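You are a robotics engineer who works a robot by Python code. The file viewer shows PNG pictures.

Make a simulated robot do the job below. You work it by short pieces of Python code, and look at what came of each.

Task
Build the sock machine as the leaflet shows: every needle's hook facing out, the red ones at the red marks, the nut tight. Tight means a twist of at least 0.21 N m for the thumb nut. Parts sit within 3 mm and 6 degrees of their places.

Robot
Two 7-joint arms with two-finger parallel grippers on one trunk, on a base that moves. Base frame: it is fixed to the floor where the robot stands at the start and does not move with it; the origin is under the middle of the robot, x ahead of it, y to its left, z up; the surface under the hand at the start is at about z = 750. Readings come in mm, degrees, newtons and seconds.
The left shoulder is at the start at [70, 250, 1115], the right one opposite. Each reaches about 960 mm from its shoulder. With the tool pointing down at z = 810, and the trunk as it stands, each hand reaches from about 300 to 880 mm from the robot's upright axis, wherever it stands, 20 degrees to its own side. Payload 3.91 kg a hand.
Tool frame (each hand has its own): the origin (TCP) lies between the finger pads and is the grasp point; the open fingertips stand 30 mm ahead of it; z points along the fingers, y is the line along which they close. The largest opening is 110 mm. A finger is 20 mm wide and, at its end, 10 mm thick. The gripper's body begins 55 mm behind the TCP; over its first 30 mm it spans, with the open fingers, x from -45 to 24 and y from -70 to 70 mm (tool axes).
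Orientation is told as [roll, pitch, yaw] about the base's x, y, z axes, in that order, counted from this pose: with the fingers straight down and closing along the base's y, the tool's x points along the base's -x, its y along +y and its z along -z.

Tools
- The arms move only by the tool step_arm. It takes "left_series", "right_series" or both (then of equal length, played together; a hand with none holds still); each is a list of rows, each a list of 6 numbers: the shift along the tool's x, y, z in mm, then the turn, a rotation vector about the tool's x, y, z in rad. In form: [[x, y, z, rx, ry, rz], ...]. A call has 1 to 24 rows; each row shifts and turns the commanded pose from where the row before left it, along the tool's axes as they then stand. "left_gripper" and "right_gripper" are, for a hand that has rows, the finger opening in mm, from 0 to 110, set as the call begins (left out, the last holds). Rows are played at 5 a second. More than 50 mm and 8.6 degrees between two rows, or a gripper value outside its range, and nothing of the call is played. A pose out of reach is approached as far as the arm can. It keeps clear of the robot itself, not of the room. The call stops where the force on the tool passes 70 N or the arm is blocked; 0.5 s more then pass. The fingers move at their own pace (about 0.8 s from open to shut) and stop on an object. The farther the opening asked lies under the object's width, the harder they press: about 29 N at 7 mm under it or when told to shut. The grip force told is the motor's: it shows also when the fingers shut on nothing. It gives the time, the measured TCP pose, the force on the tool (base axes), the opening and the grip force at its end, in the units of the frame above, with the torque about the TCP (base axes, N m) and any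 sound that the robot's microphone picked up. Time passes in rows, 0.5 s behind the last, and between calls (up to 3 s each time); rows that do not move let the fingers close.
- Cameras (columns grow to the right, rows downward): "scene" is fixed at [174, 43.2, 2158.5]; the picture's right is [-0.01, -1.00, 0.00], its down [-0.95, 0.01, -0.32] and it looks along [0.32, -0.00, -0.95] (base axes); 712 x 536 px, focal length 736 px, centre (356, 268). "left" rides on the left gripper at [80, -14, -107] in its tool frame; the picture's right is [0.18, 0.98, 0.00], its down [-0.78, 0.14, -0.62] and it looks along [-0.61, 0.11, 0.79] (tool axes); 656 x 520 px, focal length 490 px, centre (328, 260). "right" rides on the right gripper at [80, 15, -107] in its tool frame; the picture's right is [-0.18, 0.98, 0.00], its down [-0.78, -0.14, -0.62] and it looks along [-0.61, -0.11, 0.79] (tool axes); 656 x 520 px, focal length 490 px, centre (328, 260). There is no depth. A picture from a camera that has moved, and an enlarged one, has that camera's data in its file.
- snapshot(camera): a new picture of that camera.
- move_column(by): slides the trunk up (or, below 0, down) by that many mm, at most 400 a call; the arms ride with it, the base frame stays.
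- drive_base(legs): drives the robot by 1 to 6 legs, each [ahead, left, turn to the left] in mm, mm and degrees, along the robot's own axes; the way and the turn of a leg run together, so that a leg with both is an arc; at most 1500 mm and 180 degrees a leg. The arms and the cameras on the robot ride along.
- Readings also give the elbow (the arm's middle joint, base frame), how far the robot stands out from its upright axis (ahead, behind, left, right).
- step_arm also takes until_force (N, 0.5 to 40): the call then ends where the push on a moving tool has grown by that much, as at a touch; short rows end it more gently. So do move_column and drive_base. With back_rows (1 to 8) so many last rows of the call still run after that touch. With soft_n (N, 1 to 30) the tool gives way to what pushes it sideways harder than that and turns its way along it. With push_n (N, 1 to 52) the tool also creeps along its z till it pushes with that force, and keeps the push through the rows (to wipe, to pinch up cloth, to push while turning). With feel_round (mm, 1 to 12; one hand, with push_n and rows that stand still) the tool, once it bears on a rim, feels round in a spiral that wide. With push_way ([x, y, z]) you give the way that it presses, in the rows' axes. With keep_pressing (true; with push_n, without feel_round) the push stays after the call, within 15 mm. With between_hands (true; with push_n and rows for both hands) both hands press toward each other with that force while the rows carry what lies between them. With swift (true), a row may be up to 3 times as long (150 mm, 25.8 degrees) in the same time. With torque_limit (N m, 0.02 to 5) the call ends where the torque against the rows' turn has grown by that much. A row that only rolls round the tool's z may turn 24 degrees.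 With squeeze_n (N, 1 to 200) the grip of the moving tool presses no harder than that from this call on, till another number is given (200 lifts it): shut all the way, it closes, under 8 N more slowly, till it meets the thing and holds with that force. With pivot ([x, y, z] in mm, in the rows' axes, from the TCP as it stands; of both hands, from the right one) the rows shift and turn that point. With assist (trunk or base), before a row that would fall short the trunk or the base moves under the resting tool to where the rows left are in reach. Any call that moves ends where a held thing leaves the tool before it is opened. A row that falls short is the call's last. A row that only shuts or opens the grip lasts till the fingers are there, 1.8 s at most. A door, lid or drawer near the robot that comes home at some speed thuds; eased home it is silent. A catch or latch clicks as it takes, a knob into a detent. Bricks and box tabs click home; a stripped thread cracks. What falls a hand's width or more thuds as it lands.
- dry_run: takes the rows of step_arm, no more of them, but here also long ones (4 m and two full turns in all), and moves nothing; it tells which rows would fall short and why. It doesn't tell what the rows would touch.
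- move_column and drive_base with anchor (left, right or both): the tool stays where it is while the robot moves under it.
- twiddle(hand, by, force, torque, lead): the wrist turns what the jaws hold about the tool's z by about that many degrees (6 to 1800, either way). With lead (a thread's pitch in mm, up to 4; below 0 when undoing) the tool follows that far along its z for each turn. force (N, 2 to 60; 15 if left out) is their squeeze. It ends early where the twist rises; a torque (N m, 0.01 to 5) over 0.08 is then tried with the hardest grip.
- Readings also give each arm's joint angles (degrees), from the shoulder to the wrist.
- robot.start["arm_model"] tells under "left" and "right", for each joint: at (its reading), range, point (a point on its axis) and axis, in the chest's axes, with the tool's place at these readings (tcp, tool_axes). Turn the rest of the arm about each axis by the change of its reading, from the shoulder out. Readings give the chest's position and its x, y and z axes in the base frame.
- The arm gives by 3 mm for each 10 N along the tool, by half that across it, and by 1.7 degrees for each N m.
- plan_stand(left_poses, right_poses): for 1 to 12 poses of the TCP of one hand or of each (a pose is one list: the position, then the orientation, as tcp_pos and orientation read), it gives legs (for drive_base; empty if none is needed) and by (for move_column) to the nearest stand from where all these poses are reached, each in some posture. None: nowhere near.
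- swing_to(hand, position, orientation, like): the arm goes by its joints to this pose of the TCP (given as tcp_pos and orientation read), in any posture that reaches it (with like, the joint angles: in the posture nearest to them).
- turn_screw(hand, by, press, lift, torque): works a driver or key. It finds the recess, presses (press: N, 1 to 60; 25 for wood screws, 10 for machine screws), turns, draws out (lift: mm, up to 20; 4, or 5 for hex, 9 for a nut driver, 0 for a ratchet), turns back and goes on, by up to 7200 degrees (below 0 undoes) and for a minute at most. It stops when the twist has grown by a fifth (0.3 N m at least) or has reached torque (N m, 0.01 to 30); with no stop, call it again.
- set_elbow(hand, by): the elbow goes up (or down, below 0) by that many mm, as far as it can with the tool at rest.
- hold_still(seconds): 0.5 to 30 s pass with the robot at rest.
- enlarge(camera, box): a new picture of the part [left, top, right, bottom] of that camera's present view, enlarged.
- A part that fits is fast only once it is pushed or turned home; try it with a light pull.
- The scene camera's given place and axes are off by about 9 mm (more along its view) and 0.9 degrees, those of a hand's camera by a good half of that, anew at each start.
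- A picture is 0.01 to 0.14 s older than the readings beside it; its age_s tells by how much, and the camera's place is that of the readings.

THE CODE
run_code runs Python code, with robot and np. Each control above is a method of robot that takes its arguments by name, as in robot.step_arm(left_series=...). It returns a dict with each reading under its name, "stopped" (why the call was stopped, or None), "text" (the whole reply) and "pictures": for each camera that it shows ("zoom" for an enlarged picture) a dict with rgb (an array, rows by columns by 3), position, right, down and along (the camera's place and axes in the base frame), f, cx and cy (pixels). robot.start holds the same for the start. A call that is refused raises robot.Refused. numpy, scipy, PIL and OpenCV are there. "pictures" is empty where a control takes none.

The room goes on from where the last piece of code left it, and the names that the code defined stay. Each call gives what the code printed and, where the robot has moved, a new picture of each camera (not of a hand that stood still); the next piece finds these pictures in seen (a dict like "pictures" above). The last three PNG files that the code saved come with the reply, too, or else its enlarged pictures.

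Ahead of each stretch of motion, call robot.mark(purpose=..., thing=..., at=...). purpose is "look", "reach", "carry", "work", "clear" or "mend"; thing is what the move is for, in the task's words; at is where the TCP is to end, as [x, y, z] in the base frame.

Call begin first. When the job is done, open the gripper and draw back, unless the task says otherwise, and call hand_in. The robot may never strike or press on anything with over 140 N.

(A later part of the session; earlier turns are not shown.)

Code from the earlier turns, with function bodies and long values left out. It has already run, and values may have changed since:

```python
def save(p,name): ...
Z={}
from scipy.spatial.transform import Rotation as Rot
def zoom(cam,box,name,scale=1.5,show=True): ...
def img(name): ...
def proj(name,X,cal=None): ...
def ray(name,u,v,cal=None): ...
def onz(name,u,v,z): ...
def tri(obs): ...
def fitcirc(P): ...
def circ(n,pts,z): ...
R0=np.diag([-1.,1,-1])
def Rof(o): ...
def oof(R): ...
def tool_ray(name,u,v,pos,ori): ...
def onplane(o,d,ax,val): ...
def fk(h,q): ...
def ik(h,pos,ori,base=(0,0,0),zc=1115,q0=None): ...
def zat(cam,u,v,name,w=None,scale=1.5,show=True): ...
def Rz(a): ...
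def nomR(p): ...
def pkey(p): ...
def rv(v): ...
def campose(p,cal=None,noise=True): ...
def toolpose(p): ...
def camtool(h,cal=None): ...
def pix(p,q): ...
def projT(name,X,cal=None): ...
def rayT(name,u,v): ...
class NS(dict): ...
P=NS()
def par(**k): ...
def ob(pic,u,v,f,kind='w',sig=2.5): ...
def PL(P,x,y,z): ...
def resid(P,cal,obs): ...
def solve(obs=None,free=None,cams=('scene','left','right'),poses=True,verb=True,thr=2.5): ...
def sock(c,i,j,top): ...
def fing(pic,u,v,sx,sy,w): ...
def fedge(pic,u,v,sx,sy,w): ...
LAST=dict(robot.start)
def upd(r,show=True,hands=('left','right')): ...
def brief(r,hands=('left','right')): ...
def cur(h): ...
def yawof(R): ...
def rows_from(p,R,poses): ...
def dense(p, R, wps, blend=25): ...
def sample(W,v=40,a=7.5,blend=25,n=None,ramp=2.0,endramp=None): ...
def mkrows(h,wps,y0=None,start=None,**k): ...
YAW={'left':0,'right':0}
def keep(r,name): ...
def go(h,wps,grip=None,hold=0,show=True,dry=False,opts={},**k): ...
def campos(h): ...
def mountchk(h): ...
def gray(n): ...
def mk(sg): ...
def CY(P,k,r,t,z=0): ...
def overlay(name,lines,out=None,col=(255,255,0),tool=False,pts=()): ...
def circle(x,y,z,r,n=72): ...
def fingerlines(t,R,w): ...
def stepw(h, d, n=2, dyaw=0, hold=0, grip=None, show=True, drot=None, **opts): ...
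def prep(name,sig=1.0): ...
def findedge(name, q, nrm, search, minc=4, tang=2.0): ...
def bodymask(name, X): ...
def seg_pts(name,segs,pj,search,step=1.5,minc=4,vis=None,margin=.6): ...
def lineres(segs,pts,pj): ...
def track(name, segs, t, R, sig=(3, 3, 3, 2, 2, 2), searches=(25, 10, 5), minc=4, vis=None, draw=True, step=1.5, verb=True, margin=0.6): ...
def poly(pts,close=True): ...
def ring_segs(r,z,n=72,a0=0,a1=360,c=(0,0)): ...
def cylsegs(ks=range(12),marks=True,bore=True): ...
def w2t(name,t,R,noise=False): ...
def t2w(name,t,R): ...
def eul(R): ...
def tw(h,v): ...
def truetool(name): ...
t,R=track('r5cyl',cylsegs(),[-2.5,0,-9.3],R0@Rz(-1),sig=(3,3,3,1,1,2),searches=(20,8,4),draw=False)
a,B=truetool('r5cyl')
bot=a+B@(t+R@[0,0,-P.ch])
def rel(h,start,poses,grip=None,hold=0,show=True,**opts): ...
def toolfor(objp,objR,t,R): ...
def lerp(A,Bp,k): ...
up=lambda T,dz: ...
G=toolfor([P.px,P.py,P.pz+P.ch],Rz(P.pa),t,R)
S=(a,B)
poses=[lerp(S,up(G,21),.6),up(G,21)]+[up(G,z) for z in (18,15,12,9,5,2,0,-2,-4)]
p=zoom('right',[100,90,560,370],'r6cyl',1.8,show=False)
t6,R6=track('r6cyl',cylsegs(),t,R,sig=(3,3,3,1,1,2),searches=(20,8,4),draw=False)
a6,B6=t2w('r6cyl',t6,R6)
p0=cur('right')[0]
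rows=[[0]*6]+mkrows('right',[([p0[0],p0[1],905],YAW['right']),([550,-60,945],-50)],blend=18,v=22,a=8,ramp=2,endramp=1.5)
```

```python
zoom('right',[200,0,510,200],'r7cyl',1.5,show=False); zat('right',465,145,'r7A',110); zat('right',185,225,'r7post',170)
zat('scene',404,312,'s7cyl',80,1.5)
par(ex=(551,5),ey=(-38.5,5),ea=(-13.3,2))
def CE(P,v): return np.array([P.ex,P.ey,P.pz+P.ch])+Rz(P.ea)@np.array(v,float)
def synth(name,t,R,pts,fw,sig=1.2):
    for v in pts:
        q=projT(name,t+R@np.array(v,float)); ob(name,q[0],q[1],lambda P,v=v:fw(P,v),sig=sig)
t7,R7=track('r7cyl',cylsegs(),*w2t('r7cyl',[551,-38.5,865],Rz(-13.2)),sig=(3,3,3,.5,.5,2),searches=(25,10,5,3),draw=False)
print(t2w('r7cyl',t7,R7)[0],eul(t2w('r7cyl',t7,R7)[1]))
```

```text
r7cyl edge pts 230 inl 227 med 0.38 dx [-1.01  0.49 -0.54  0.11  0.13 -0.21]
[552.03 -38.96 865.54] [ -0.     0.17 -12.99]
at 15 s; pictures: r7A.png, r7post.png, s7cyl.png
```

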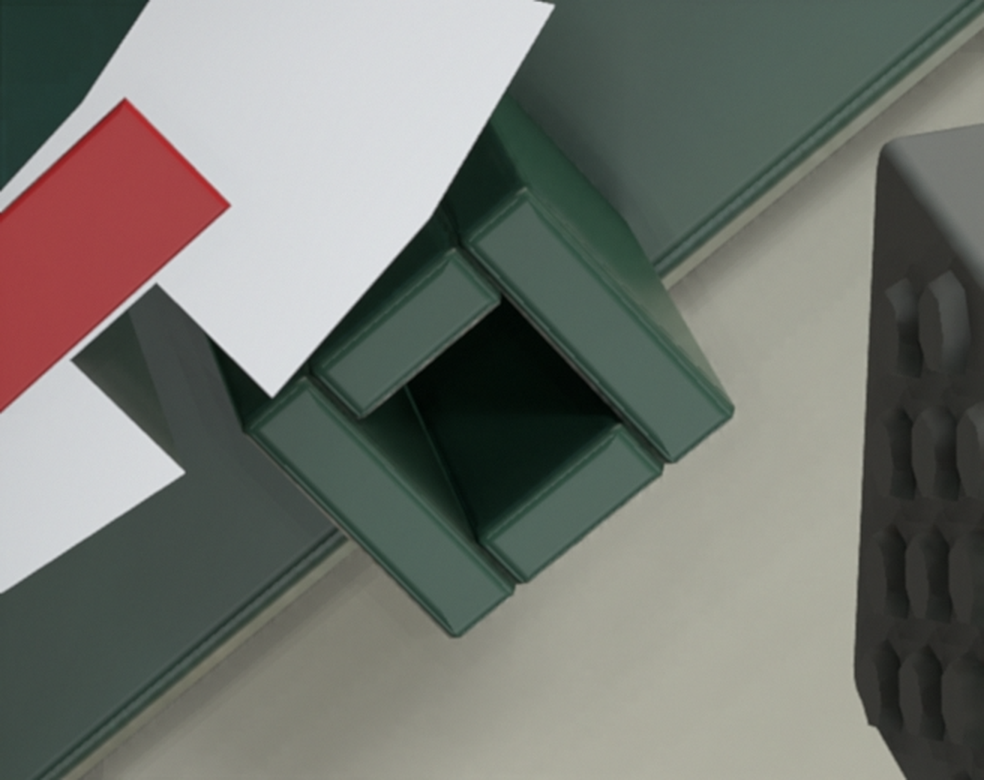

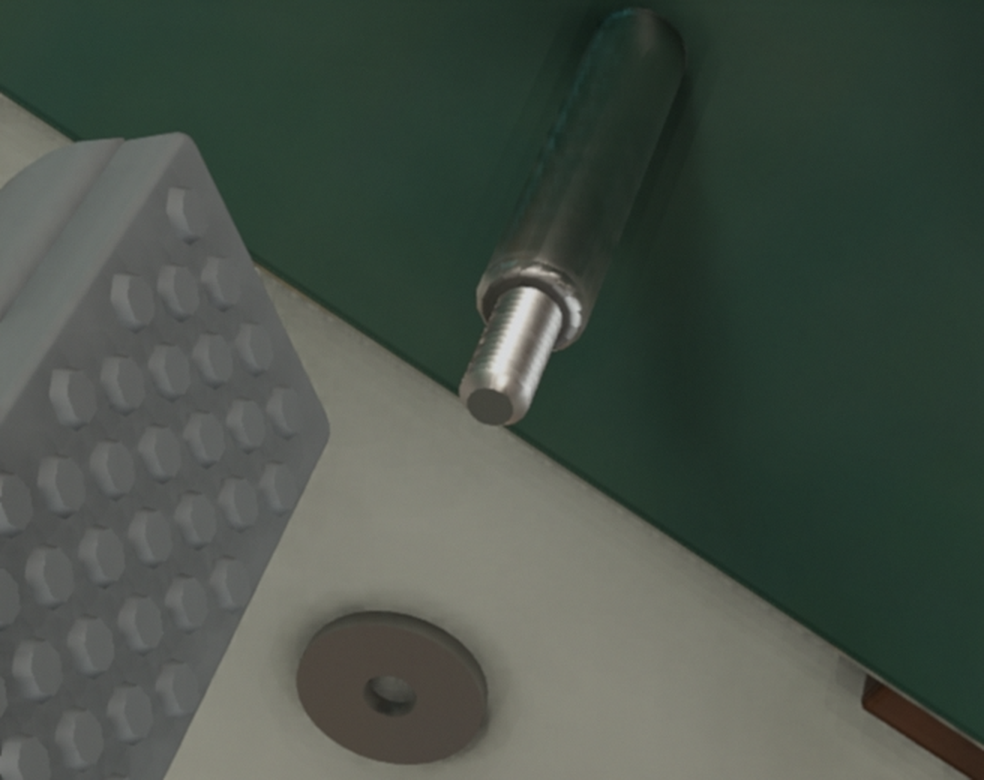

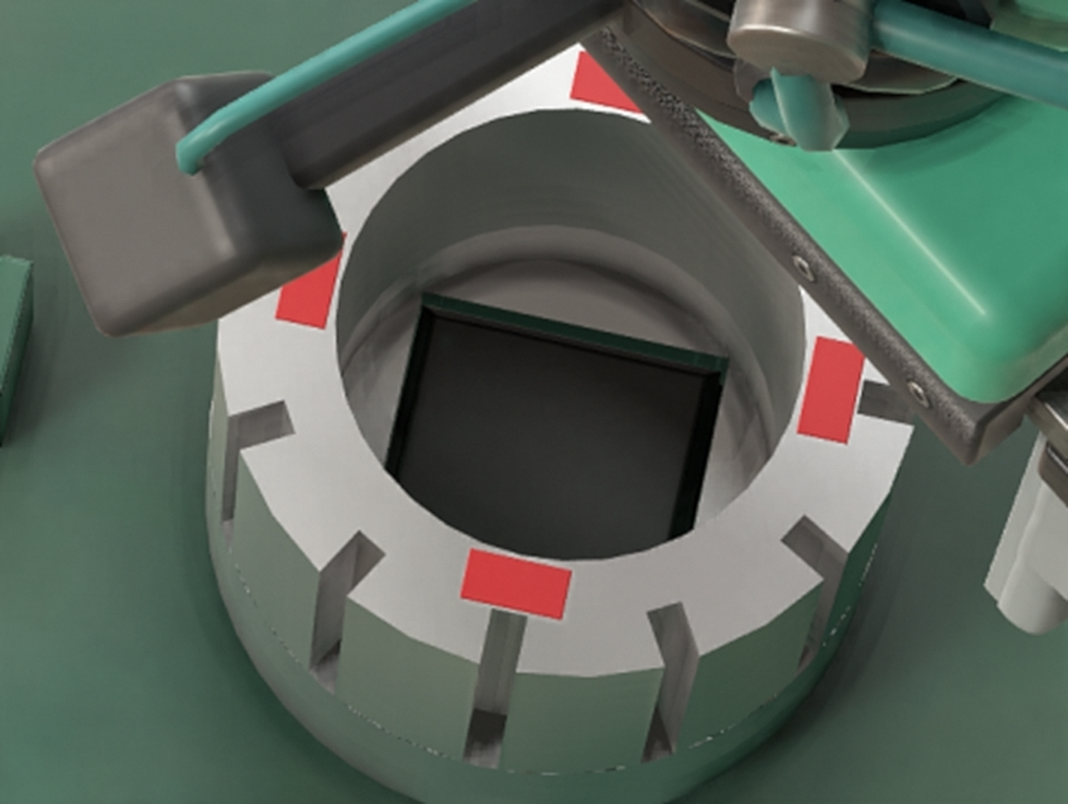

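```python
CP=[(40,0,0),(0,40,0),(-40,0,0),(0,-40,0),(28,28,0),(28,-28,0)]
synth('r7cyl',t7,R7,[(40,0,0),(0,40,0),(0,-40,0),(28,28,0),(28,-28,0),(-10,-35,0)],CE)
for i,j,t_,u,v in [(-1,1,1,526,187),(1,1,1,736,412),(1,-1,1,456,639),(-1,-1,1,246,431),(1,1,0,626,218)]: ob('r7A',u,v,sock('A',i,j,t_),sig=3)
ob('r7post',490,406,lambda P:PL(P,0,-P.pp,P.ph)); ob('r7post',390,695,lambda P:(P.wx,P.wy,P.zb+2))
for u,v in [(640,8),(672,24),(687,55),(610,17)]: ob('r7post',u,v,lambda P:(*PL(P,0,-P.pp,0),5),'c',4)
for k,(u,v) in {6:(516.5,584),9:(831,390)}.items(): ob('s7cyl',u,v,lambda P,k=k:CE(P,Rz(30*k)@[P.cm,0,0]),sig=1.5)
for k,o_,s_,u,v in [(4,0,-1,285,400),(4,0,1,294,433),(4,1,1,240,449),(5,0,-1,360,530),(5,0,1,385,554),(5,1,1,348,597),(7,0,-1,647,611),(7,0,1,682,602),(7,1,-1,665,668),(8,0,-1,780,540),(8,0,1,805,515),(8,1,-1,822,580),(9,1,-1,914,425)]:
    ob('s7cyl',u,v,lambda P,k=k,o_=o_,s_=s_:CE(P,Rz(30*k)@[P.sro if o_ else P.sr,s_*P.sw,0]))
for u,v in [(336,330),(570,107),(570,560)]: ob('s7cyl',u,v,lambda P:(P.ex,P.ey,P.pz+P.ch,P.ci),'c')
par(gx=(675,20),gy=(-370,20),gh=(14,4),go_=(70,3),gi=(49,2),hx=(742,20),hy=(135,20),hh=(60,10),ho=(57,3),hi=(49,2),kx=(718,20),ky=(-232,20),kh=(14,4),kr=(46,3),kH=(50,5),kR=(11,1))
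def cobs(pic,pts,f,sig=2.5):
    for u,v in pts: ob(pic,u,v,f,'c',sig)
GO=lambda P:(P.gx,P.gy,P.zb+P.gh,P.go_); GI=lambda P:(P.gx,P.gy,P.zb+P.gh,P.gi); GIb=lambda P:(P.gx,P.gy,P.zb,P.gi); GOb=lambda P:(P.gx,P.gy,P.zb,P.go_)
cobs('sring',[(555,47),(996,460),(948,636),(300,137),(870,177)],GO); cobs('sring',[(560,158),(307,390),(872,455),(345,273)],GI); cobs('sring',[(548,193),(845,485),(720,246)],GIb,4); cobs('sring',[(167,403)],GOb,4)
cobs('ring',[(555,400),(803,577),(604,523)],GI); cobs('ring',[(466,420)],GOb)
HO=lambda P:(P.hx,P.hy,P.zb+P.hh,P.ho); HI=lambda P:(P.hx,P.hy,P.zb+P.hh,P.hi); HOb=lambda P:(P.hx,P.hy,P.zb,P.ho); HIb=lambda P:(P.hx,P.hy,P.zb,P.hi)
cobs('mast',[(475,660),(645,505),(805,660),(640,810)],HO); cobs('mast',[(498,660),(645,527),(781,660),(640,789)],HI); cobs('mast',[(648,870)],HOb); cobs('mast',[(650,596)],HIb)
cobs('le2',[(395,118),(646,335),(475,473),(320,423)],HO); cobs('le2',[(400,148),(617,330),(475,452),(325,397)],HI); cobs('le2',[(455,32),(678,225),(345,75),(600,90)],HOb); cobs('le2',[(515,347),(390,297),(612,317)],HIb)
cobs('swheel',[(560,99),(882,440),(300,167),(780,203)],lambda P:(P.kx,P.ky,P.zb+P.kh,P.kr)); cobs('ring',[(68,270)],lambda P:(P.kx,P.ky,P.zb+P.kh,P.kr),4)
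ob('swheel',583,313,lambda P:(P.kx,P.ky,P.zb+P.kH)); cobs('swheel',[(499,310),(667,318),(583,236),(583,392)],lambda P:(P.kx,P.ky,P.zb+P.kH,P.kR)); cobs('swheel',[(454,408),(535,487)],lambda P:(P.kx,P.ky,P.zb+P.kh,P.kR),4)
cobs('r3',[(205,424),(62,525),(376,530)],lambda P:(P.kx,P.ky,P.zb+P.kh,P.kr)); cobs('r3',[(215,389)],lambda P:(P.kx,P.ky,P.zb,P.kr)); cobs('r3',[(205,605),(166,630)],lambda P:(P.kx,P.ky,P.zb+P.kH,P.kR),4)
import time; t0=time.time(); solve(verb=2); print(time.time()-t0)
```

```text
rms 0.47 n 266
scene [ 4.34 -3.6  11.2   0.31 -0.72 -0.24] +- [2.96 2.82 3.19 0.12 0.12 0.13]
left [ 0.55  2.52  6.98 -0.05 -0.06  0.04] +- [0.47 0.53 1.12 0.15 0.17 0.1 ]
right [ 4.01  3.21 10.76 -0.35 -0.39 -0.01] +- [0.32 0.42 1.09 0.09 0.11 0.1 ]
left482.5_240.2_1212.3 [ 0.15  0.28 -0.05  0.05 -0.    0.03] +- [0.57 0.57 0.59 0.1  0.09 0.1 ]
right403.7_-112.5_1114.4 [ 0.43 -0.11  0.52  0.    0.   -0.  ] +- [0.42 0.42 0.4  0.08 0.08 0.06]
right476.5_-5.7_985.8 [-0.25 -0.65 -0.1  -0.04  0.04 -0.01] +- [0.35 0.35 0.41 0.09 0.09 0.07]
right511.7_10.2_1052.5 [-0.61  0.06 -0.35 -0.03 -0.01 -0.09] +- [0.39 0.4  0.38 0.08 0.08 0.07]
right536.0_-82.3_1083.0 [ 0.22  0.44  0.01  0.05 -0.02  0.04] +- [0.39 0.38 0.43 0.08 0.08 0.08]
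px 551.30(0.56); py -38.98(0.42); pz 779.74(1.29); pa -13.37(0.13); sa 86.98(0.23); so 10.18(0.04); sh 27.74(0.15); bt 19.73(0.11); bw 21.91(0.08); bh 12.59(0.35); bc 9.80(0.25); pp 115.98(0.31); ph 64.95(0.42); fd 0.54(0.38); fe 29.94(0.49); fw 9.78(0.10); zb 762.46(1.56); nx 488.19(0.80); ny -232.91(0.93); nh 8.73(1.80); wx 530.62(0.73); wy -264.79(0.88); cx 711.58(0.77); cy -92.59(0.52); ca -13.53(0.15); ch 84.65(0.70); cr 47.54(0.31); ci 31.76(0.14); cm 36.04(0.12); sw 2.42(0.04); sr 40.10(0.13); sro 47.88(0.15); sd 53.89(0.47); psh 50.75(0.29); ex 551.65(0.53); ey -39.37(0.43); ea -13.10(0.15); gx 677.54(1.12); gy -364.53(1.16); gh 15.30(1.19); go_ 69.90(0.32); gi 48.67(0.24); hx 740.13(1.14); hy 131.03(0.78); hh 59.30(0.78); ho 56.74(0.30); hi 48.71(0.28); kx 721.88(1.04); ky -228.23(0.82); kh 14.88(0.97); kr 45.02(0.23); kH 49.35(1.01); kR 10.73(0.15)
13.527807235717773
at 15 s; pictures: none, as the robot has not moved
```

```python
robot.mark(purpose='reach',thing='orange ring',at=[718,-430,797])
upd(robot.drive_base(legs=[[25,-68,-12]]),2)
YAW['left']=LAST['left_orientation'][2]; YAW['right']=LAST['right_orientation'][2]
```

```text
time: 16.6
left_tcp_pos: [621.5, 58.8, 1105.4]
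left_orientation: [0.0, 0.2, -12.1]
left_wrist_force: [-1.0, 0.8, 0.1]
left_wrist_torque: [0.03, 0.0, 0.01]
left_gripper_width: 110.0
left_grasp_force: 0.0
left_joint angles: [92.3, 45.8, -65.4, 101.1, 97.1, -115.3, 57.2]
left_elbow: [480.1, 368.8, 1139.2]
right_tcp_pos: [544.2, -246.5, 943.7]
right_orientation: [-0.1, 0.1, -62.1]
right_wrist_force: [0.3, -0.3, 0.8]
right_wrist_torque: [-0.03, -0.02, 0.01]
right_gripper_width: 109.7
right_grasp_force: 0.1
right_joint angles: [84.7, 26.6, -80.5, 102.6, -93.2, 97.7, -54.5]
right_elbow: [356.3, -564.1, 1086.1]
trunk travel left (down, up): [-552.0, 388.0]
robot x, y, heading: [17.7, -71.6, -12.2]
stands out: [620.0, 290.0, 608.0, 482.0]
chest position: [21.8, -73.1, 1116.8]
chest axes: [[0.9778, -0.2097, -0.0044], [0.2097, 0.9778, 0.0001], [0.0043, -0.001, 1.0]]
at 17 s; pictures: scene, right, left
```

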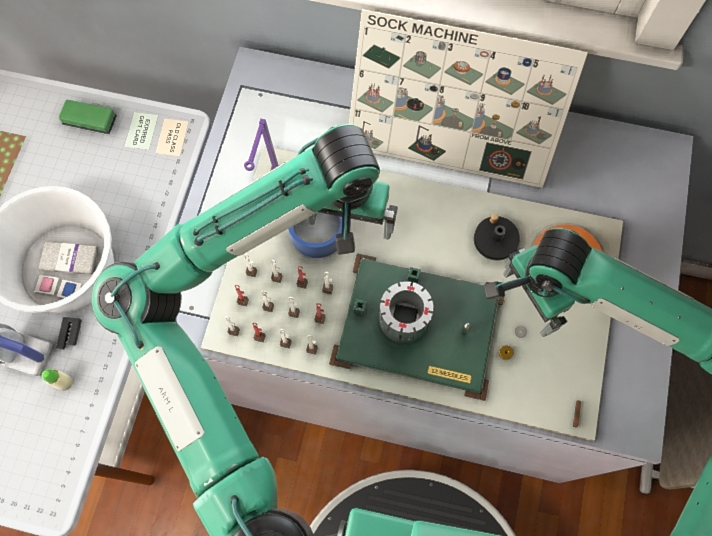

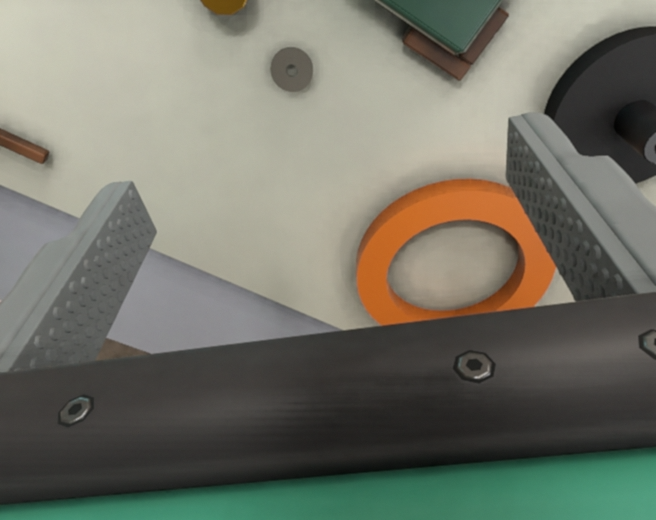

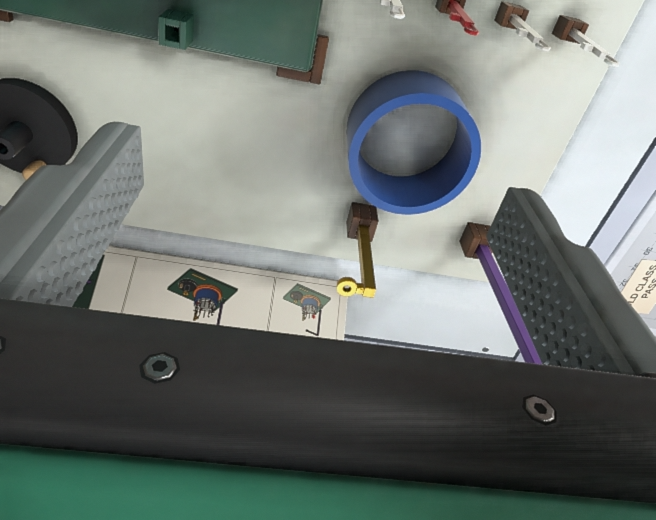

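```python
zat('right',455,250,'r8ring',220); zat('left',175,30,'l8A',110); zat('left',410,185,'l8shell',300,1.8)
zat('right',270,50,'r8wash',150,show=False); zat('left',500,40,'l8need',250,show=False); zat('scene',406,312,'s8cyl',80,show=False)
zat('scene',262,283,'s8n1',110,1.8,show=False); zat('scene',300,320,'s8n2',110,1.8,show=False);  zat('scene',255,320,'s8n3',110,1.8,show=False); zat('left',355,255,'l8guide',140,show=False)
```

```text
at 17 s; pictures: r8ring.png, l8A.png, l8shell.png
```

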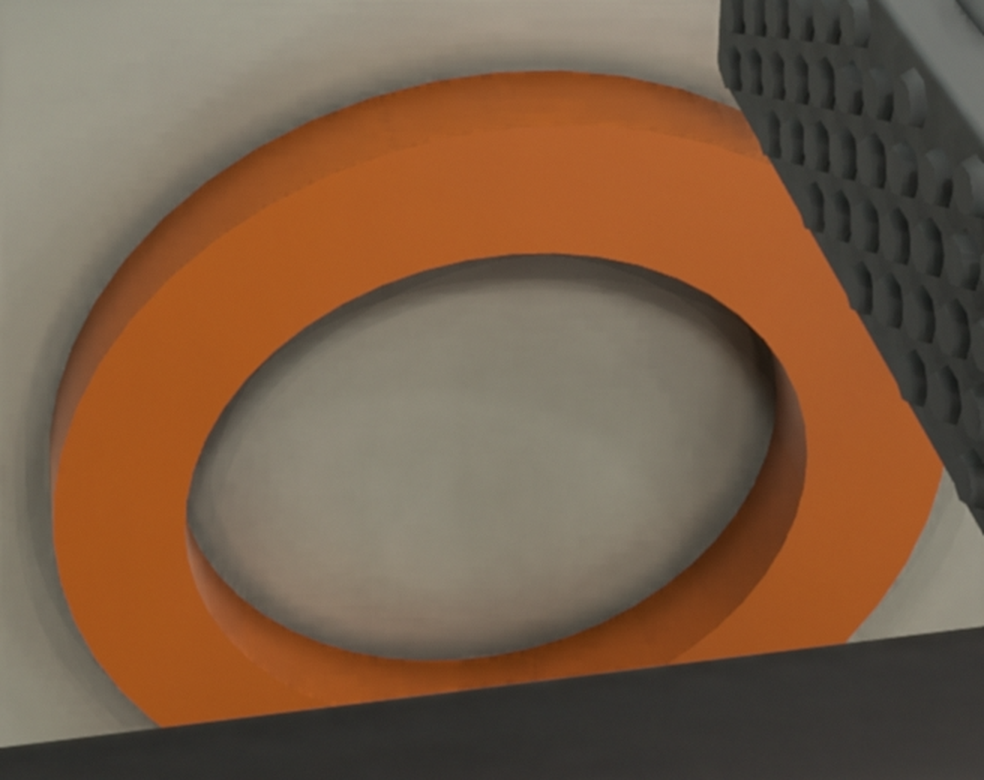

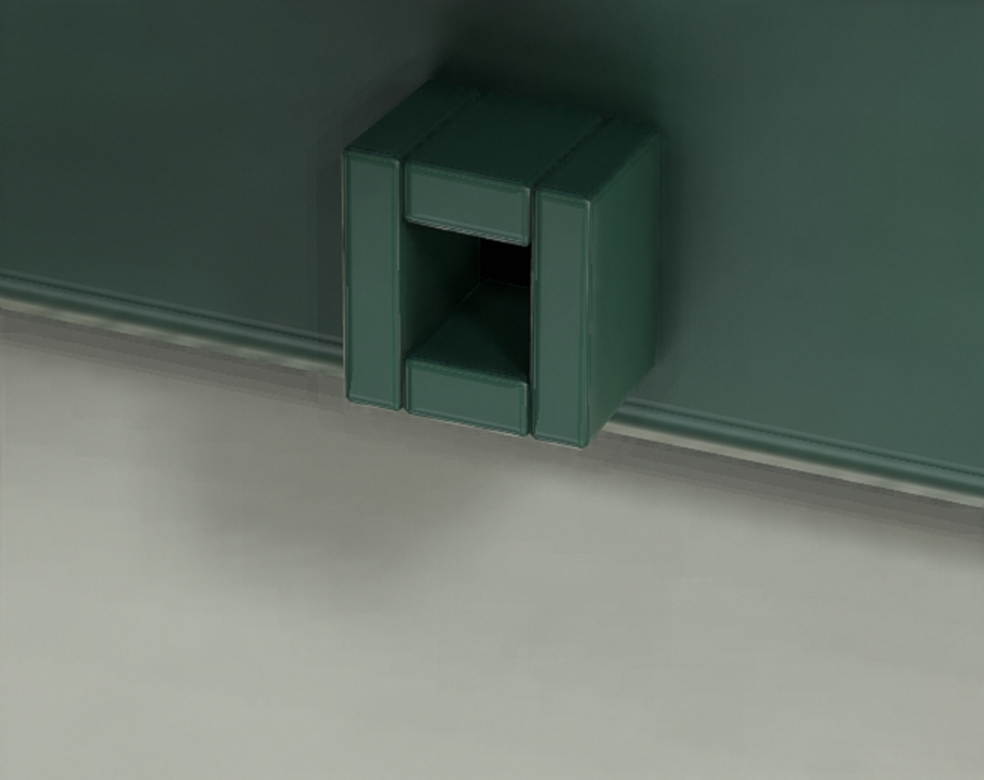

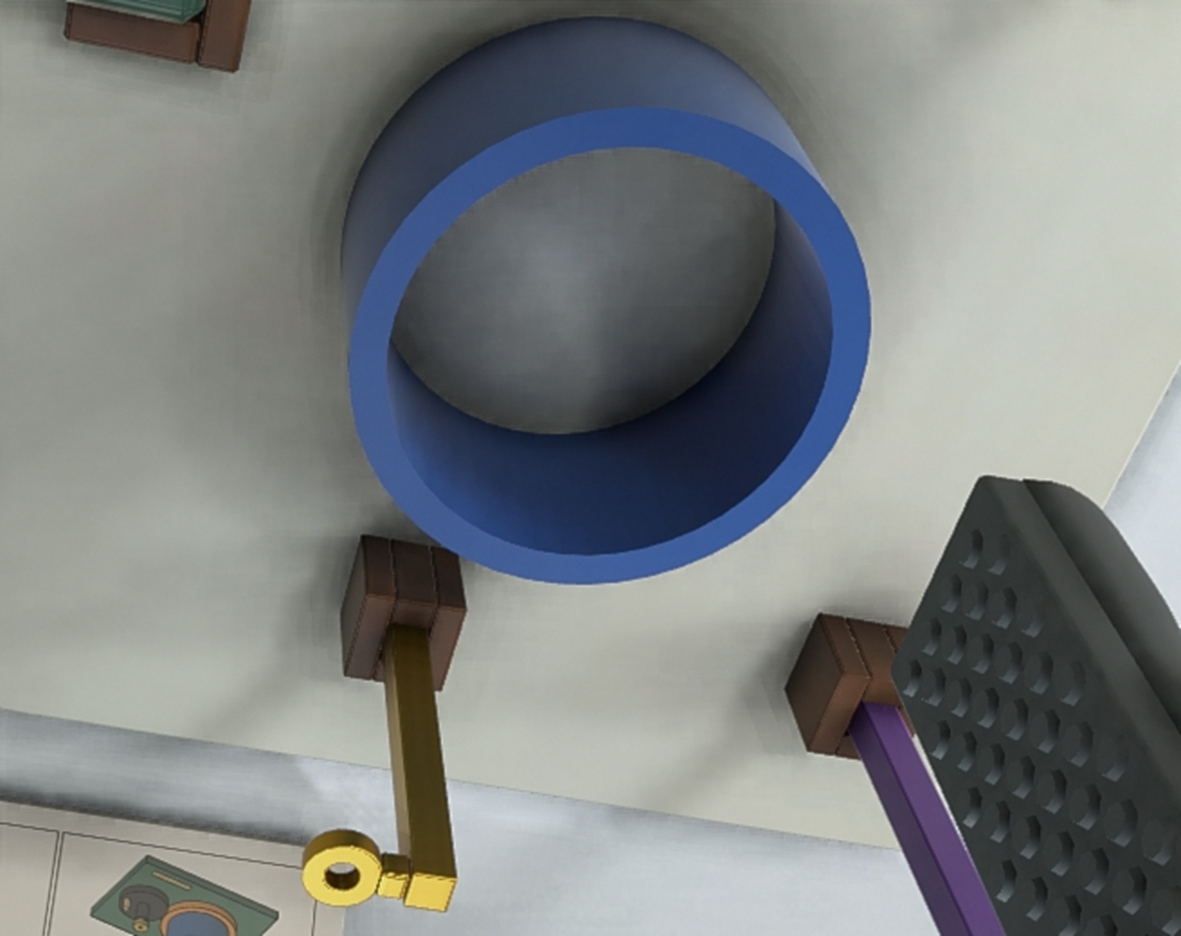

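```python
for i,j,t_,u,v in [(-1,-1,1,342,149),(-1,1,1,592,199),(1,1,1,586,448),(1,-1,1,347,402),(-1,-1,0,436,78),(-1,1,0,661,130),(1,1,0,654,365)]:
    print(proj('l8A',sock('A',i,j,t_)(P))-(u,v)); ob('l8A',u,v,sock('A',i,j,t_),sig=3)
cobs('r8ring',[(540,253),(186,520),(807,455),(300,333),(700,290),(678,660)],GI); cobs('r8ring',[(440,661),(776,385),(700,557),(250,603)],GIb); cobs('r8ring',[(555,70),(300,127),(130,256),(700,96)],GOb); cobs('r8ring',[(52,490),(160,727),(847,642),(943,470),(560,126)],GO)
cobs('l8shell',[(640,106),(871,315),(590,584),(348,365)],HO); cobs('l8shell',[(635,147),(833,325),(590,555),(387,360)],HI); cobs('l8shell',[(600,16),(341,260),(430,82),(745,75)],HOb); cobs('l8shell',[(560,434),(776,215),(420,380),(720,360)],HIb)
solve(verb=2)
TH=121.6; u_=np.array([np.cos(np.radians(TH)),np.sin(np.radians(TH)),0])
gc=np.array([P.gx,P.gy,P.zb])
wl=[(gc+u_*88+[0,0,150],TH-180),(gc+u_*88+[0,0,75],TH-180)]
wr=[(gc-u_*88+[0,0,150],TH-360+20),(gc-u_*88+[0,0,75],TH-360)]
rl=mkrows('left',wl,v=30,blend=50,n=24,endramp=4); rr=mkrows('right',wr,v=30,a=8.4,blend=50,n=24,ramp=1.2,endramp=2)
for r_ in (rl,rr): print(np.array(r_)[:,:3].__pow__(2).sum(1).__pow__(.5).round(0),np.degrees(np.linalg.norm(np.array(r_)[:,3:],axis=1)).round(1))
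print(robot.dry_run(left_series=rl,right_series=rr)['text'])
```

```text
[27.7  10.42]
[23.39 12.69]
[22.97 11.34]
[24.16  8.38]
[17.36 11.54]
[23.82  9.33]
[22.65 10.79]
rms 0.48 n 308
scene [ 5.25 -3.63 11.41  0.3  -0.75 -0.26] +- [2.79 2.74 2.69 0.11 0.11 0.1 ]
left [ 0.3   2.35  7.44 -0.09  0.03  0.08] +- [0.38 0.47 1.03 0.12 0.14 0.08]
right [ 3.97  3.19 11.1  -0.34 -0.38 -0.03] +- [0.3  0.41 1.01 0.08 0.1  0.08]
left482.5_240.2_1212.3 [ 0.    0.11 -0.04  0.02  0.01  0.01] +- [0.54 0.54 0.57 0.09 0.09 0.1 ]
left539.0_61.0_1213.7 [ 0.42  0.57 -0.23  0.07 -0.03  0.  ] +- [0.49 0.49 0.5  0.08 0.09 0.09]
right403.7_-112.5_1114.4 [ 0.36 -0.23  0.55 -0.    0.    0.  ] +- [0.4  0.4  0.38 0.07 0.08 0.06]
right476.5_-5.7_985.8 [-0.36 -0.74 -0.08 -0.05  0.05 -0.01] +- [0.34 0.34 0.39 0.09 0.09 0.07]
right511.7_10.2_1052.5 [-0.64 -0.01 -0.32 -0.02 -0.01 -0.09] +- [0.37 0.38 0.37 0.08 0.08 0.07]
right519.5_-169.1_1051.7 [-0.   -0.04  0.15 -0.01 -0.   -0.  ] +- [0.49 0.49 0.51 0.09 0.09 0.1 ]
right536.0_-82.3_1083.0 [ 0.15  0.38 -0.01  0.05 -0.01  0.04] +- [0.37 0.36 0.41 0.08 0.08 0.08]
px 551.30(0.51); py -39.18(0.39); pz 779.53(1.24); pa -13.34(0.11); sa 86.96(0.20); so 10.17(0.03); sh 27.76(0.15); bt 19.72(0.10); bw 21.90(0.08); bh 12.61(0.35); bc 9.82(0.25); pp 115.94(0.28); ph 64.97(0.41); fd 0.39(0.35); fe 29.93(0.49); fw 9.75(0.09); zb 762.15(1.47); nx 488.31(0.70); ny -233.13(0.84); nh 8.73(1.79); wx 530.73(0.60); wy -265.00(0.78); cx 711.66(0.69); cy -92.70(0.49); ca -13.51(0.13); ch 84.60(0.63); cr 47.57(0.31); ci 31.76(0.13); cm 36.04(0.11); sw 2.42(0.04); sr 40.10(0.11); sro 47.88(0.13); sd 53.92(0.46); psh 50.73(0.28); ex 551.67(0.49); ey -39.59(0.40); ea -13.07(0.13); gx 677.58(0.82); gy -364.49(0.97); gh 15.87(0.37); go_ 69.82(0.27); gi 48.61(0.19); hx 740.16(0.96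); hy 131.20(0.64); hh 59.09(0.61); ho 56.81(0.23); hi 48.74(0.21); kx 721.99(0.92); ky -228.32(0.73); kh 14.89(0.97); kr 45.02(0.22); kH 49.38(1.00); kR 10.73(0.15)
[ 9. 20. 22. 22. 22. 22. 22. 22. 22. 22. 22. 22. 22. 22. 22. 22. 22. 22. 22. 22. 20. 14.  9.  3.] [1.  2.3 2.5 2.5 2.5 2.5 2.5 2.5 2.5 2.5 2.5 2.5 2.5 2.5 2.5 2.5 2.5 2.3 1.8 0.9 0.1 0.  0.  0. ]
[ 9. 13. 13. 13. 13. 13. 13. 13. 13. 13. 13. 13. 13. 13. 13. 13. 13. 13. 13. 13. 15. 23. 22.  8.] [5.2 7.8 7.8 7.8 7.8 7.8 7.8 7.8 7.8 7.8 7.8 7.8 7.8 7.8 7.8 7.8 7.8 7.8 7.8 7.8 7.8 7.7 5.9 2.2]
every row is in reach
at 17 s; pictures: scene
```

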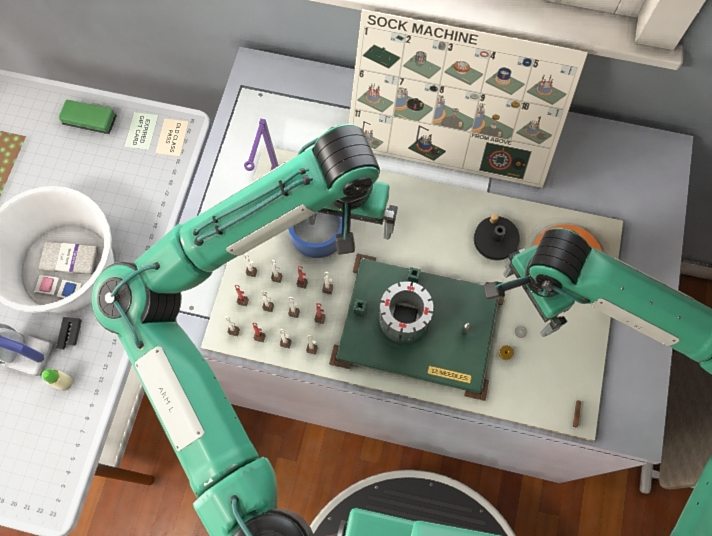

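```python
upd(robot.step_arm(left_series=rl,right_series=rr,left_gripper=40,right_gripper=40)); YAW['left']=TH-180; YAW['right']=TH-360
for h in('left','right'):
    p=campos(h); Z[h[0]+'9']=p; print(toolpose(p)[0],oof(toolpose(p)[1]))
    overlay(h[0]+'9',[circle(P.gx,P.gy,P.zb+P.gh,P.go_),circle(P.gx,P.gy,P.zb+P.gh,P.gi),circle(P.gx,P.gy,P.zb,P.go_)])
```

```text
t 22.6 stopped None
 left [629.3, -287.1, 837.6] [0.0, 0.1, -58.6] F[1.1, 0.8, 0.4] T[-0.04, 0.04, 0.01] w 39.8 g 0.0 q [82, 2, -91, 66, 83, -86, 18]
 right [724.2, -439.0, 837.1] [-0.3, 0.0, 121.5] F[-0.4, -0.1, 0.1] T[0.0, -0.02, 0.0] w 39.2 g 0.0 q [77, 23, -78, 56, -104, 89, 78]
  | left joints allow a turn about the tool's z of: [190.0, -150.0]
  | right joints allow a turn about the tool's z of: [90.0, -250.0]
[ 630.25 -288.55  838.14] [ -0.03   0.25 -58.52]
[ 723.43 -438.03  838.2 ] [ -0.28   0.05 121.45]
at 23 s; pictures: scene, right, left, l9.png, r9.png
```

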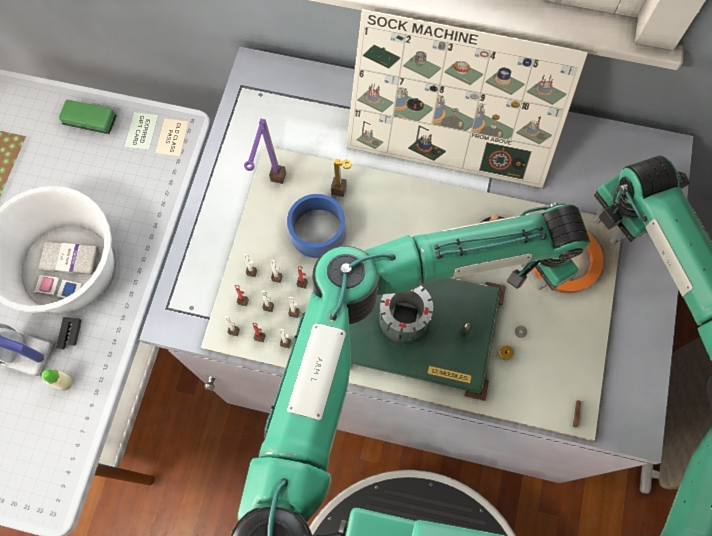

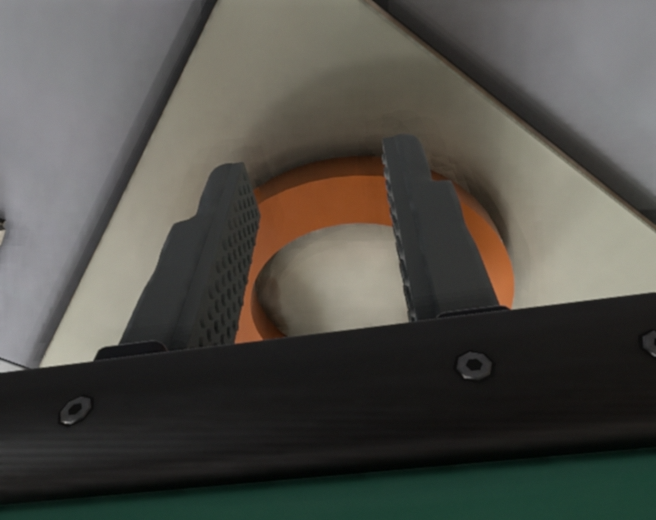

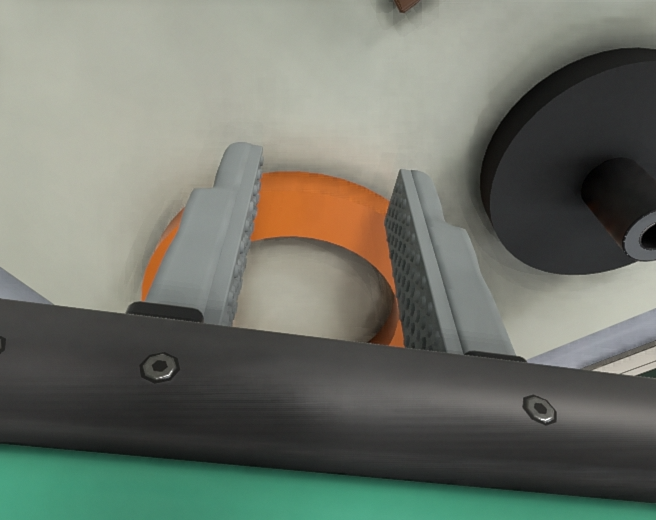

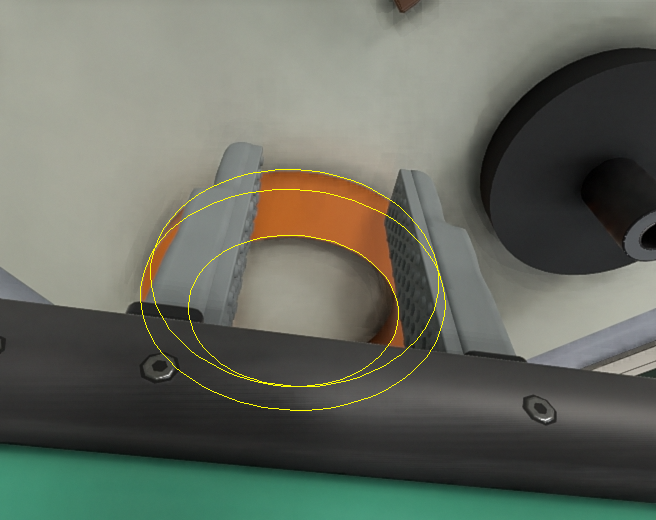

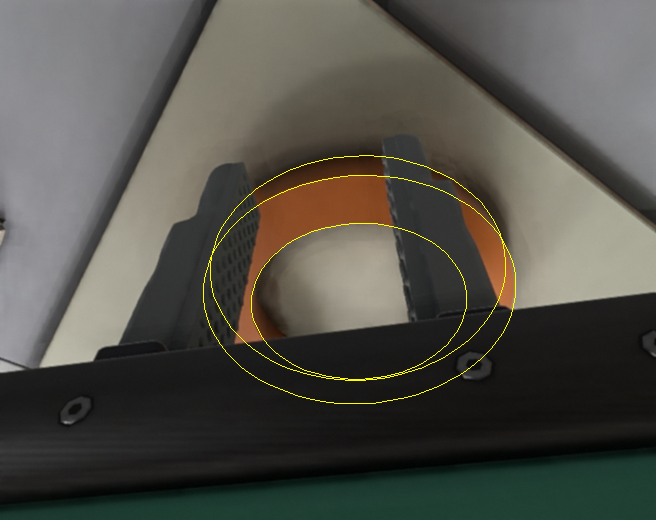

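```python
zat('left',300,235,'l9ring',330,1.8); zat('right',365,230,'r9ring',330,1.8); zat('left',570,160,'l9wheel',300,1.5,show=False)
```

```text
at 23 s; pictures: l9ring.png, r9ring.png
```

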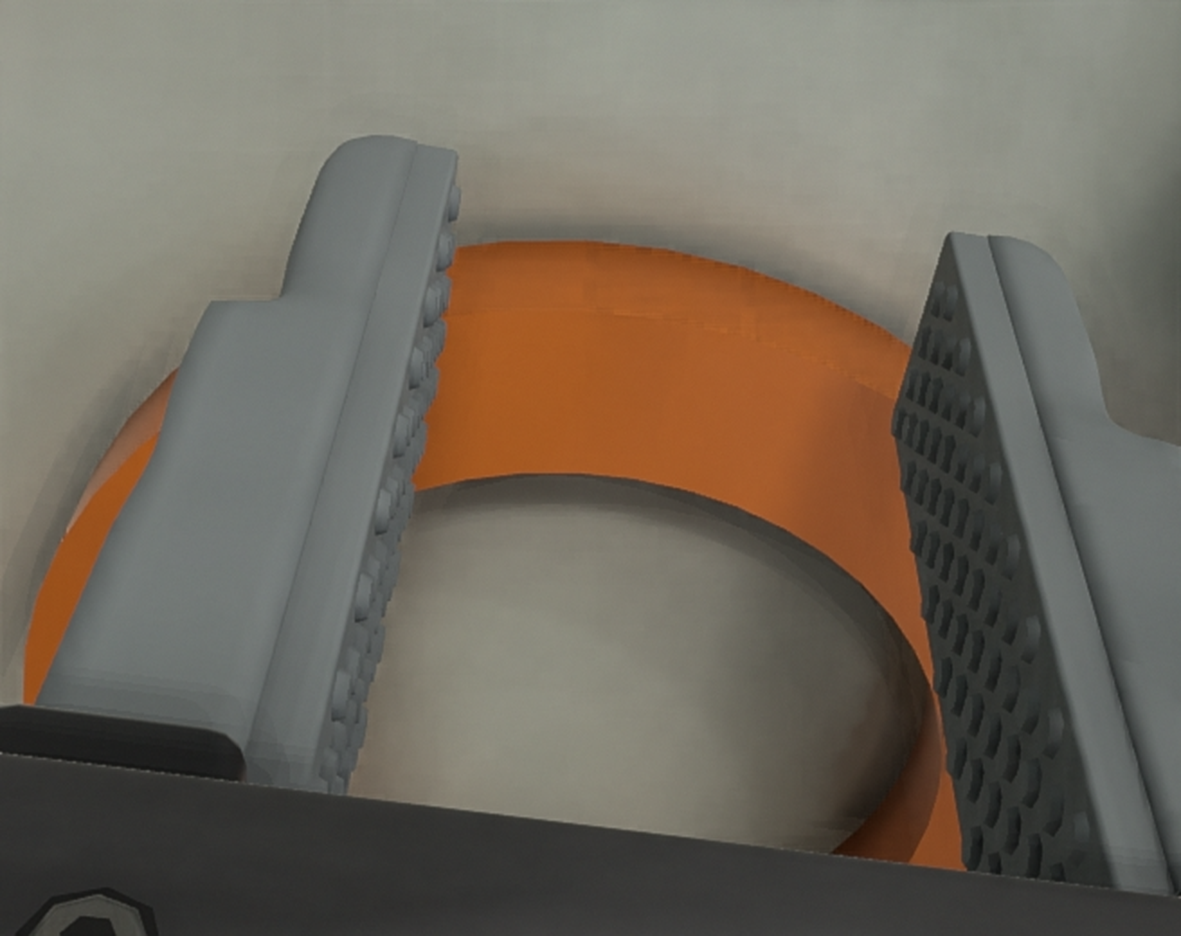

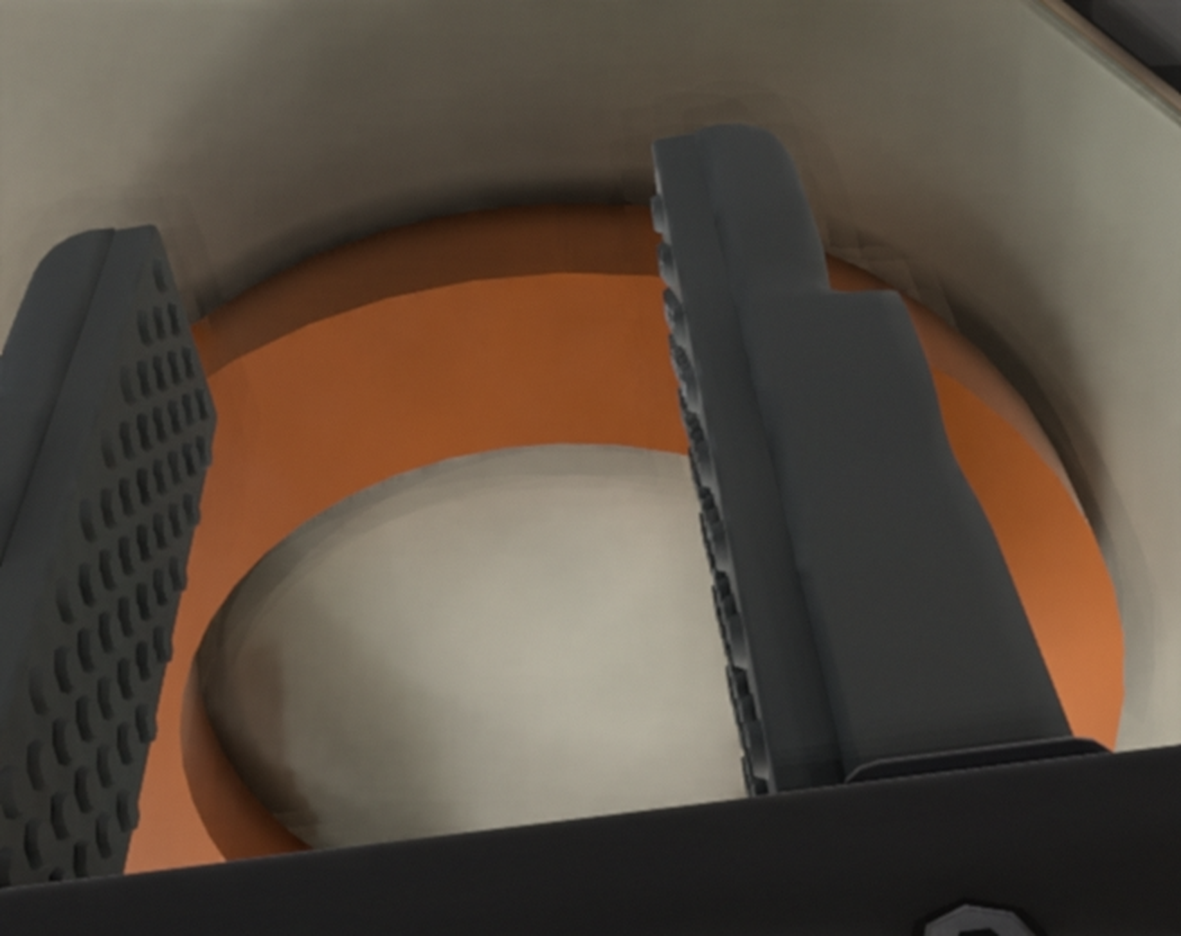

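```python
fing('l9ring',459,150,1,-1,39.8);fing('l9ring',949,231,1,1,39.8);fing('l9ring',891,433,-1,1,39.8);fedge('l9ring',1112,888,1,1,39.8)
fing('r9ring',156,224,1,-1,39.2);fing('r9ring',218,415,-1,-1,39.2);fing('r9ring',651,140,1,1,39.2)
cobs('l9ring',[(550,473),(420,490),(750,511),(870,594),(943,760)],GI); cobs('l9ring',[(550,240),(750,271),(908,346),(130,420)],GOb); cobs('l9ring',[(24,680),(560,309)],GO,3); cobs('l9ring',[(835,853),(900,775)],GIb)
cobs('r9ring',[(570,443),(685,454),(350,497),(240,588),(181,735)],GI); cobs('r9ring',[(570,272),(300,330),(1125,665),(985,400)],GO); cobs('r9ring',[(570,204),(300,265),(900,290)],GOb,4); cobs('r9ring',[(315,848),(235,780)],GIb)
solve(verb=2)
gc=np.array([P.gx,P.gy,P.zb])
SL_=truetool('l9ring'); SR_=truetool('r9ring'); print(SL_[0],oof(SL_[1]),SR_[0],oof(SR_[1]))
def both(SL,SR,pl,pr,hold=0,show=True,**opts):
    r=robot.step_arm(left_series=rows_from(*SL,pl)+[[0]*6]*hold,right_series=rows_from(*SR,pr)+[[0]*6]*hold,**opts); return upd(r,show)
def path(S,wps,h,**k):
    W=dense(*S,wps); W[0,5]+=360*np.round((YAW[h]-W[0,5])/360); return sample(W,**k)
pl=path(SL_,[(gc+u_*83+[0,0,48],TH-180),(gc+u_*79+[0,0,34.8],TH-180)],'left',n=7,blend=8,endramp=3)
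pr=path(SR_,[(gc-u_*83+[0,0,48],TH-360),(gc-u_*79+[0,0,34.8],TH-360)],'right',n=7,blend=8,endramp=3)
both(SL_,SR_,pl,pr)
zat('left',300,215,'l10ring',400,1.5); zat('right',365,210,'r10ring',400,1.5)
```

```text
rms 0.51 n 342
scene [ 4.85 -3.43  9.62  0.31 -0.75 -0.31] +- [2.48 2.63 1.8  0.11 0.1  0.07]
left [ 0.05  2.5   6.5  -0.06  0.12  0.05] +- [0.28 0.44 0.64 0.11 0.1  0.08]
right [ 3.88  3.3  10.18 -0.34 -0.34 -0.05] +- [0.25 0.39 0.63 0.08 0.08 0.07]
left482.5_240.2_1212.3 [ 0.03  0.21 -0.02  0.03  0.    0.02] +- [0.53 0.53 0.57 0.09 0.08 0.1 ]
left539.0_61.0_1213.7 [ 0.55  0.62 -0.24  0.08 -0.05 -0.  ] +- [0.48 0.48 0.5  0.08 0.08 0.09]
left576.3_-228.1_945.5 [-0.04  0.24  0.16  0.01  0.02  0.  ] +- [0.39 0.38 0.46 0.1  0.09 0.1 ]
right403.7_-112.5_1114.4 [ 0.41 -0.24  0.54 -0.01  0.    0.01] +- [0.37 0.36 0.37 0.07 0.08 0.06]
right476.5_-5.7_985.8 [-0.35 -0.71 -0.15 -0.05  0.05  0.  ] +- [0.33 0.32 0.35 0.08 0.09 0.07]
right511.7_10.2_1052.5 [-0.79 -0.17 -0.38 -0.03 -0.   -0.09] +- [0.34 0.35 0.36 0.08 0.08 0.07]
right519.5_-169.1_1051.7 [ 0.03 -0.3  -0.   -0.02  0.01 -0.02] +- [0.44 0.44 0.49 0.09 0.09 0.09]
right536.0_-82.3_1083.0 [ 0.26  0.45 -0.03  0.04 -0.01  0.05] +- [0.35 0.32 0.4  0.07 0.08 0.08]
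right752.4_-514.2_945.2 [-0.15 -0.08  0.14 -0.02  0.04  0.01] +- [0.46 0.52 0.45 0.09 0.1  0.1 ]
px 550.95(0.36); py -38.96(0.32); pz 780.07(0.77); pa -13.30(0.08); sa 87.03(0.13); so 10.18(0.03); sh 27.79(0.14); bt 19.74(0.10); bw 21.92(0.07); bh 12.62(0.35); bc 9.83(0.25); pp 116.03(0.20); ph 65.00(0.38); fd 0.77(0.16); fe 29.95(0.49); fw 9.82(0.07); zb 762.51(0.78); nx 488.12(0.58); ny -233.18(0.64); nh 8.71(1.79); wx 530.59(0.41); wy -265.06(0.45); cx 711.50(0.39); cy -92.40(0.33); ca -13.47(0.11); ch 84.80(0.45); cr 47.57(0.31); ci 31.79(0.12); cm 36.08(0.09); sw 2.42(0.04); sr 40.14(0.09); sro 47.93(0.10); sd 53.96(0.45); psh 50.78(0.26); ex 551.29(0.37); ey -39.34(0.34); ea -13.02(0.11); gx 677.79(0.38); gy -364.58(0.37); gh 15.63(0.26); go_ 69.91(0.15); gi 48.67(0.12); hx 739.82(0.63); hy 131.70(0.50); hh 59.18(0.60); ho 56.84(0.20); hi 48.78(0.18); kx 722.02(0.55); ky -228.16(0.40); kh 14.94(0.97); kr 45.06(0.20); kH 49.44(0.99); kR 10.74(0.15)
  off ('l9ring', 891, 433) [ -0.98 -10.66]
[ 630.21 -288.31  838.29] [ -0.04   0.28 -58.52] [ 723.28 -438.11  838.34] [ -0.24   0.05 121.46]
t 24.4 stopped None
 left [637.5, -296.9, 797.7] [0.1, -0.4, -58.1] F[1.1, 0.4, 0.3] T[-0.02, -0.01, 0.04] w 39.8 g 0.1 q [79, 0, -93, 62, 81, -82, 17]
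 right [719.9, -433.7, 796.8] [0.1, -0.5, 121.6] F[0.1, -0.2, 0.2] T[-0.01, 0.03, 0.0] w 39.2 g 0.0 q [74, 23, -79, 56, -105, 86, 78]
  | left joints allow a turn about the tool's z of: [180.0, -160.0]
  | right joints allow a turn about the tool's z of: [90.0, -250.0]
at 24 s; pictures: scene, right, left, l10ring.png, r10ring.png
```

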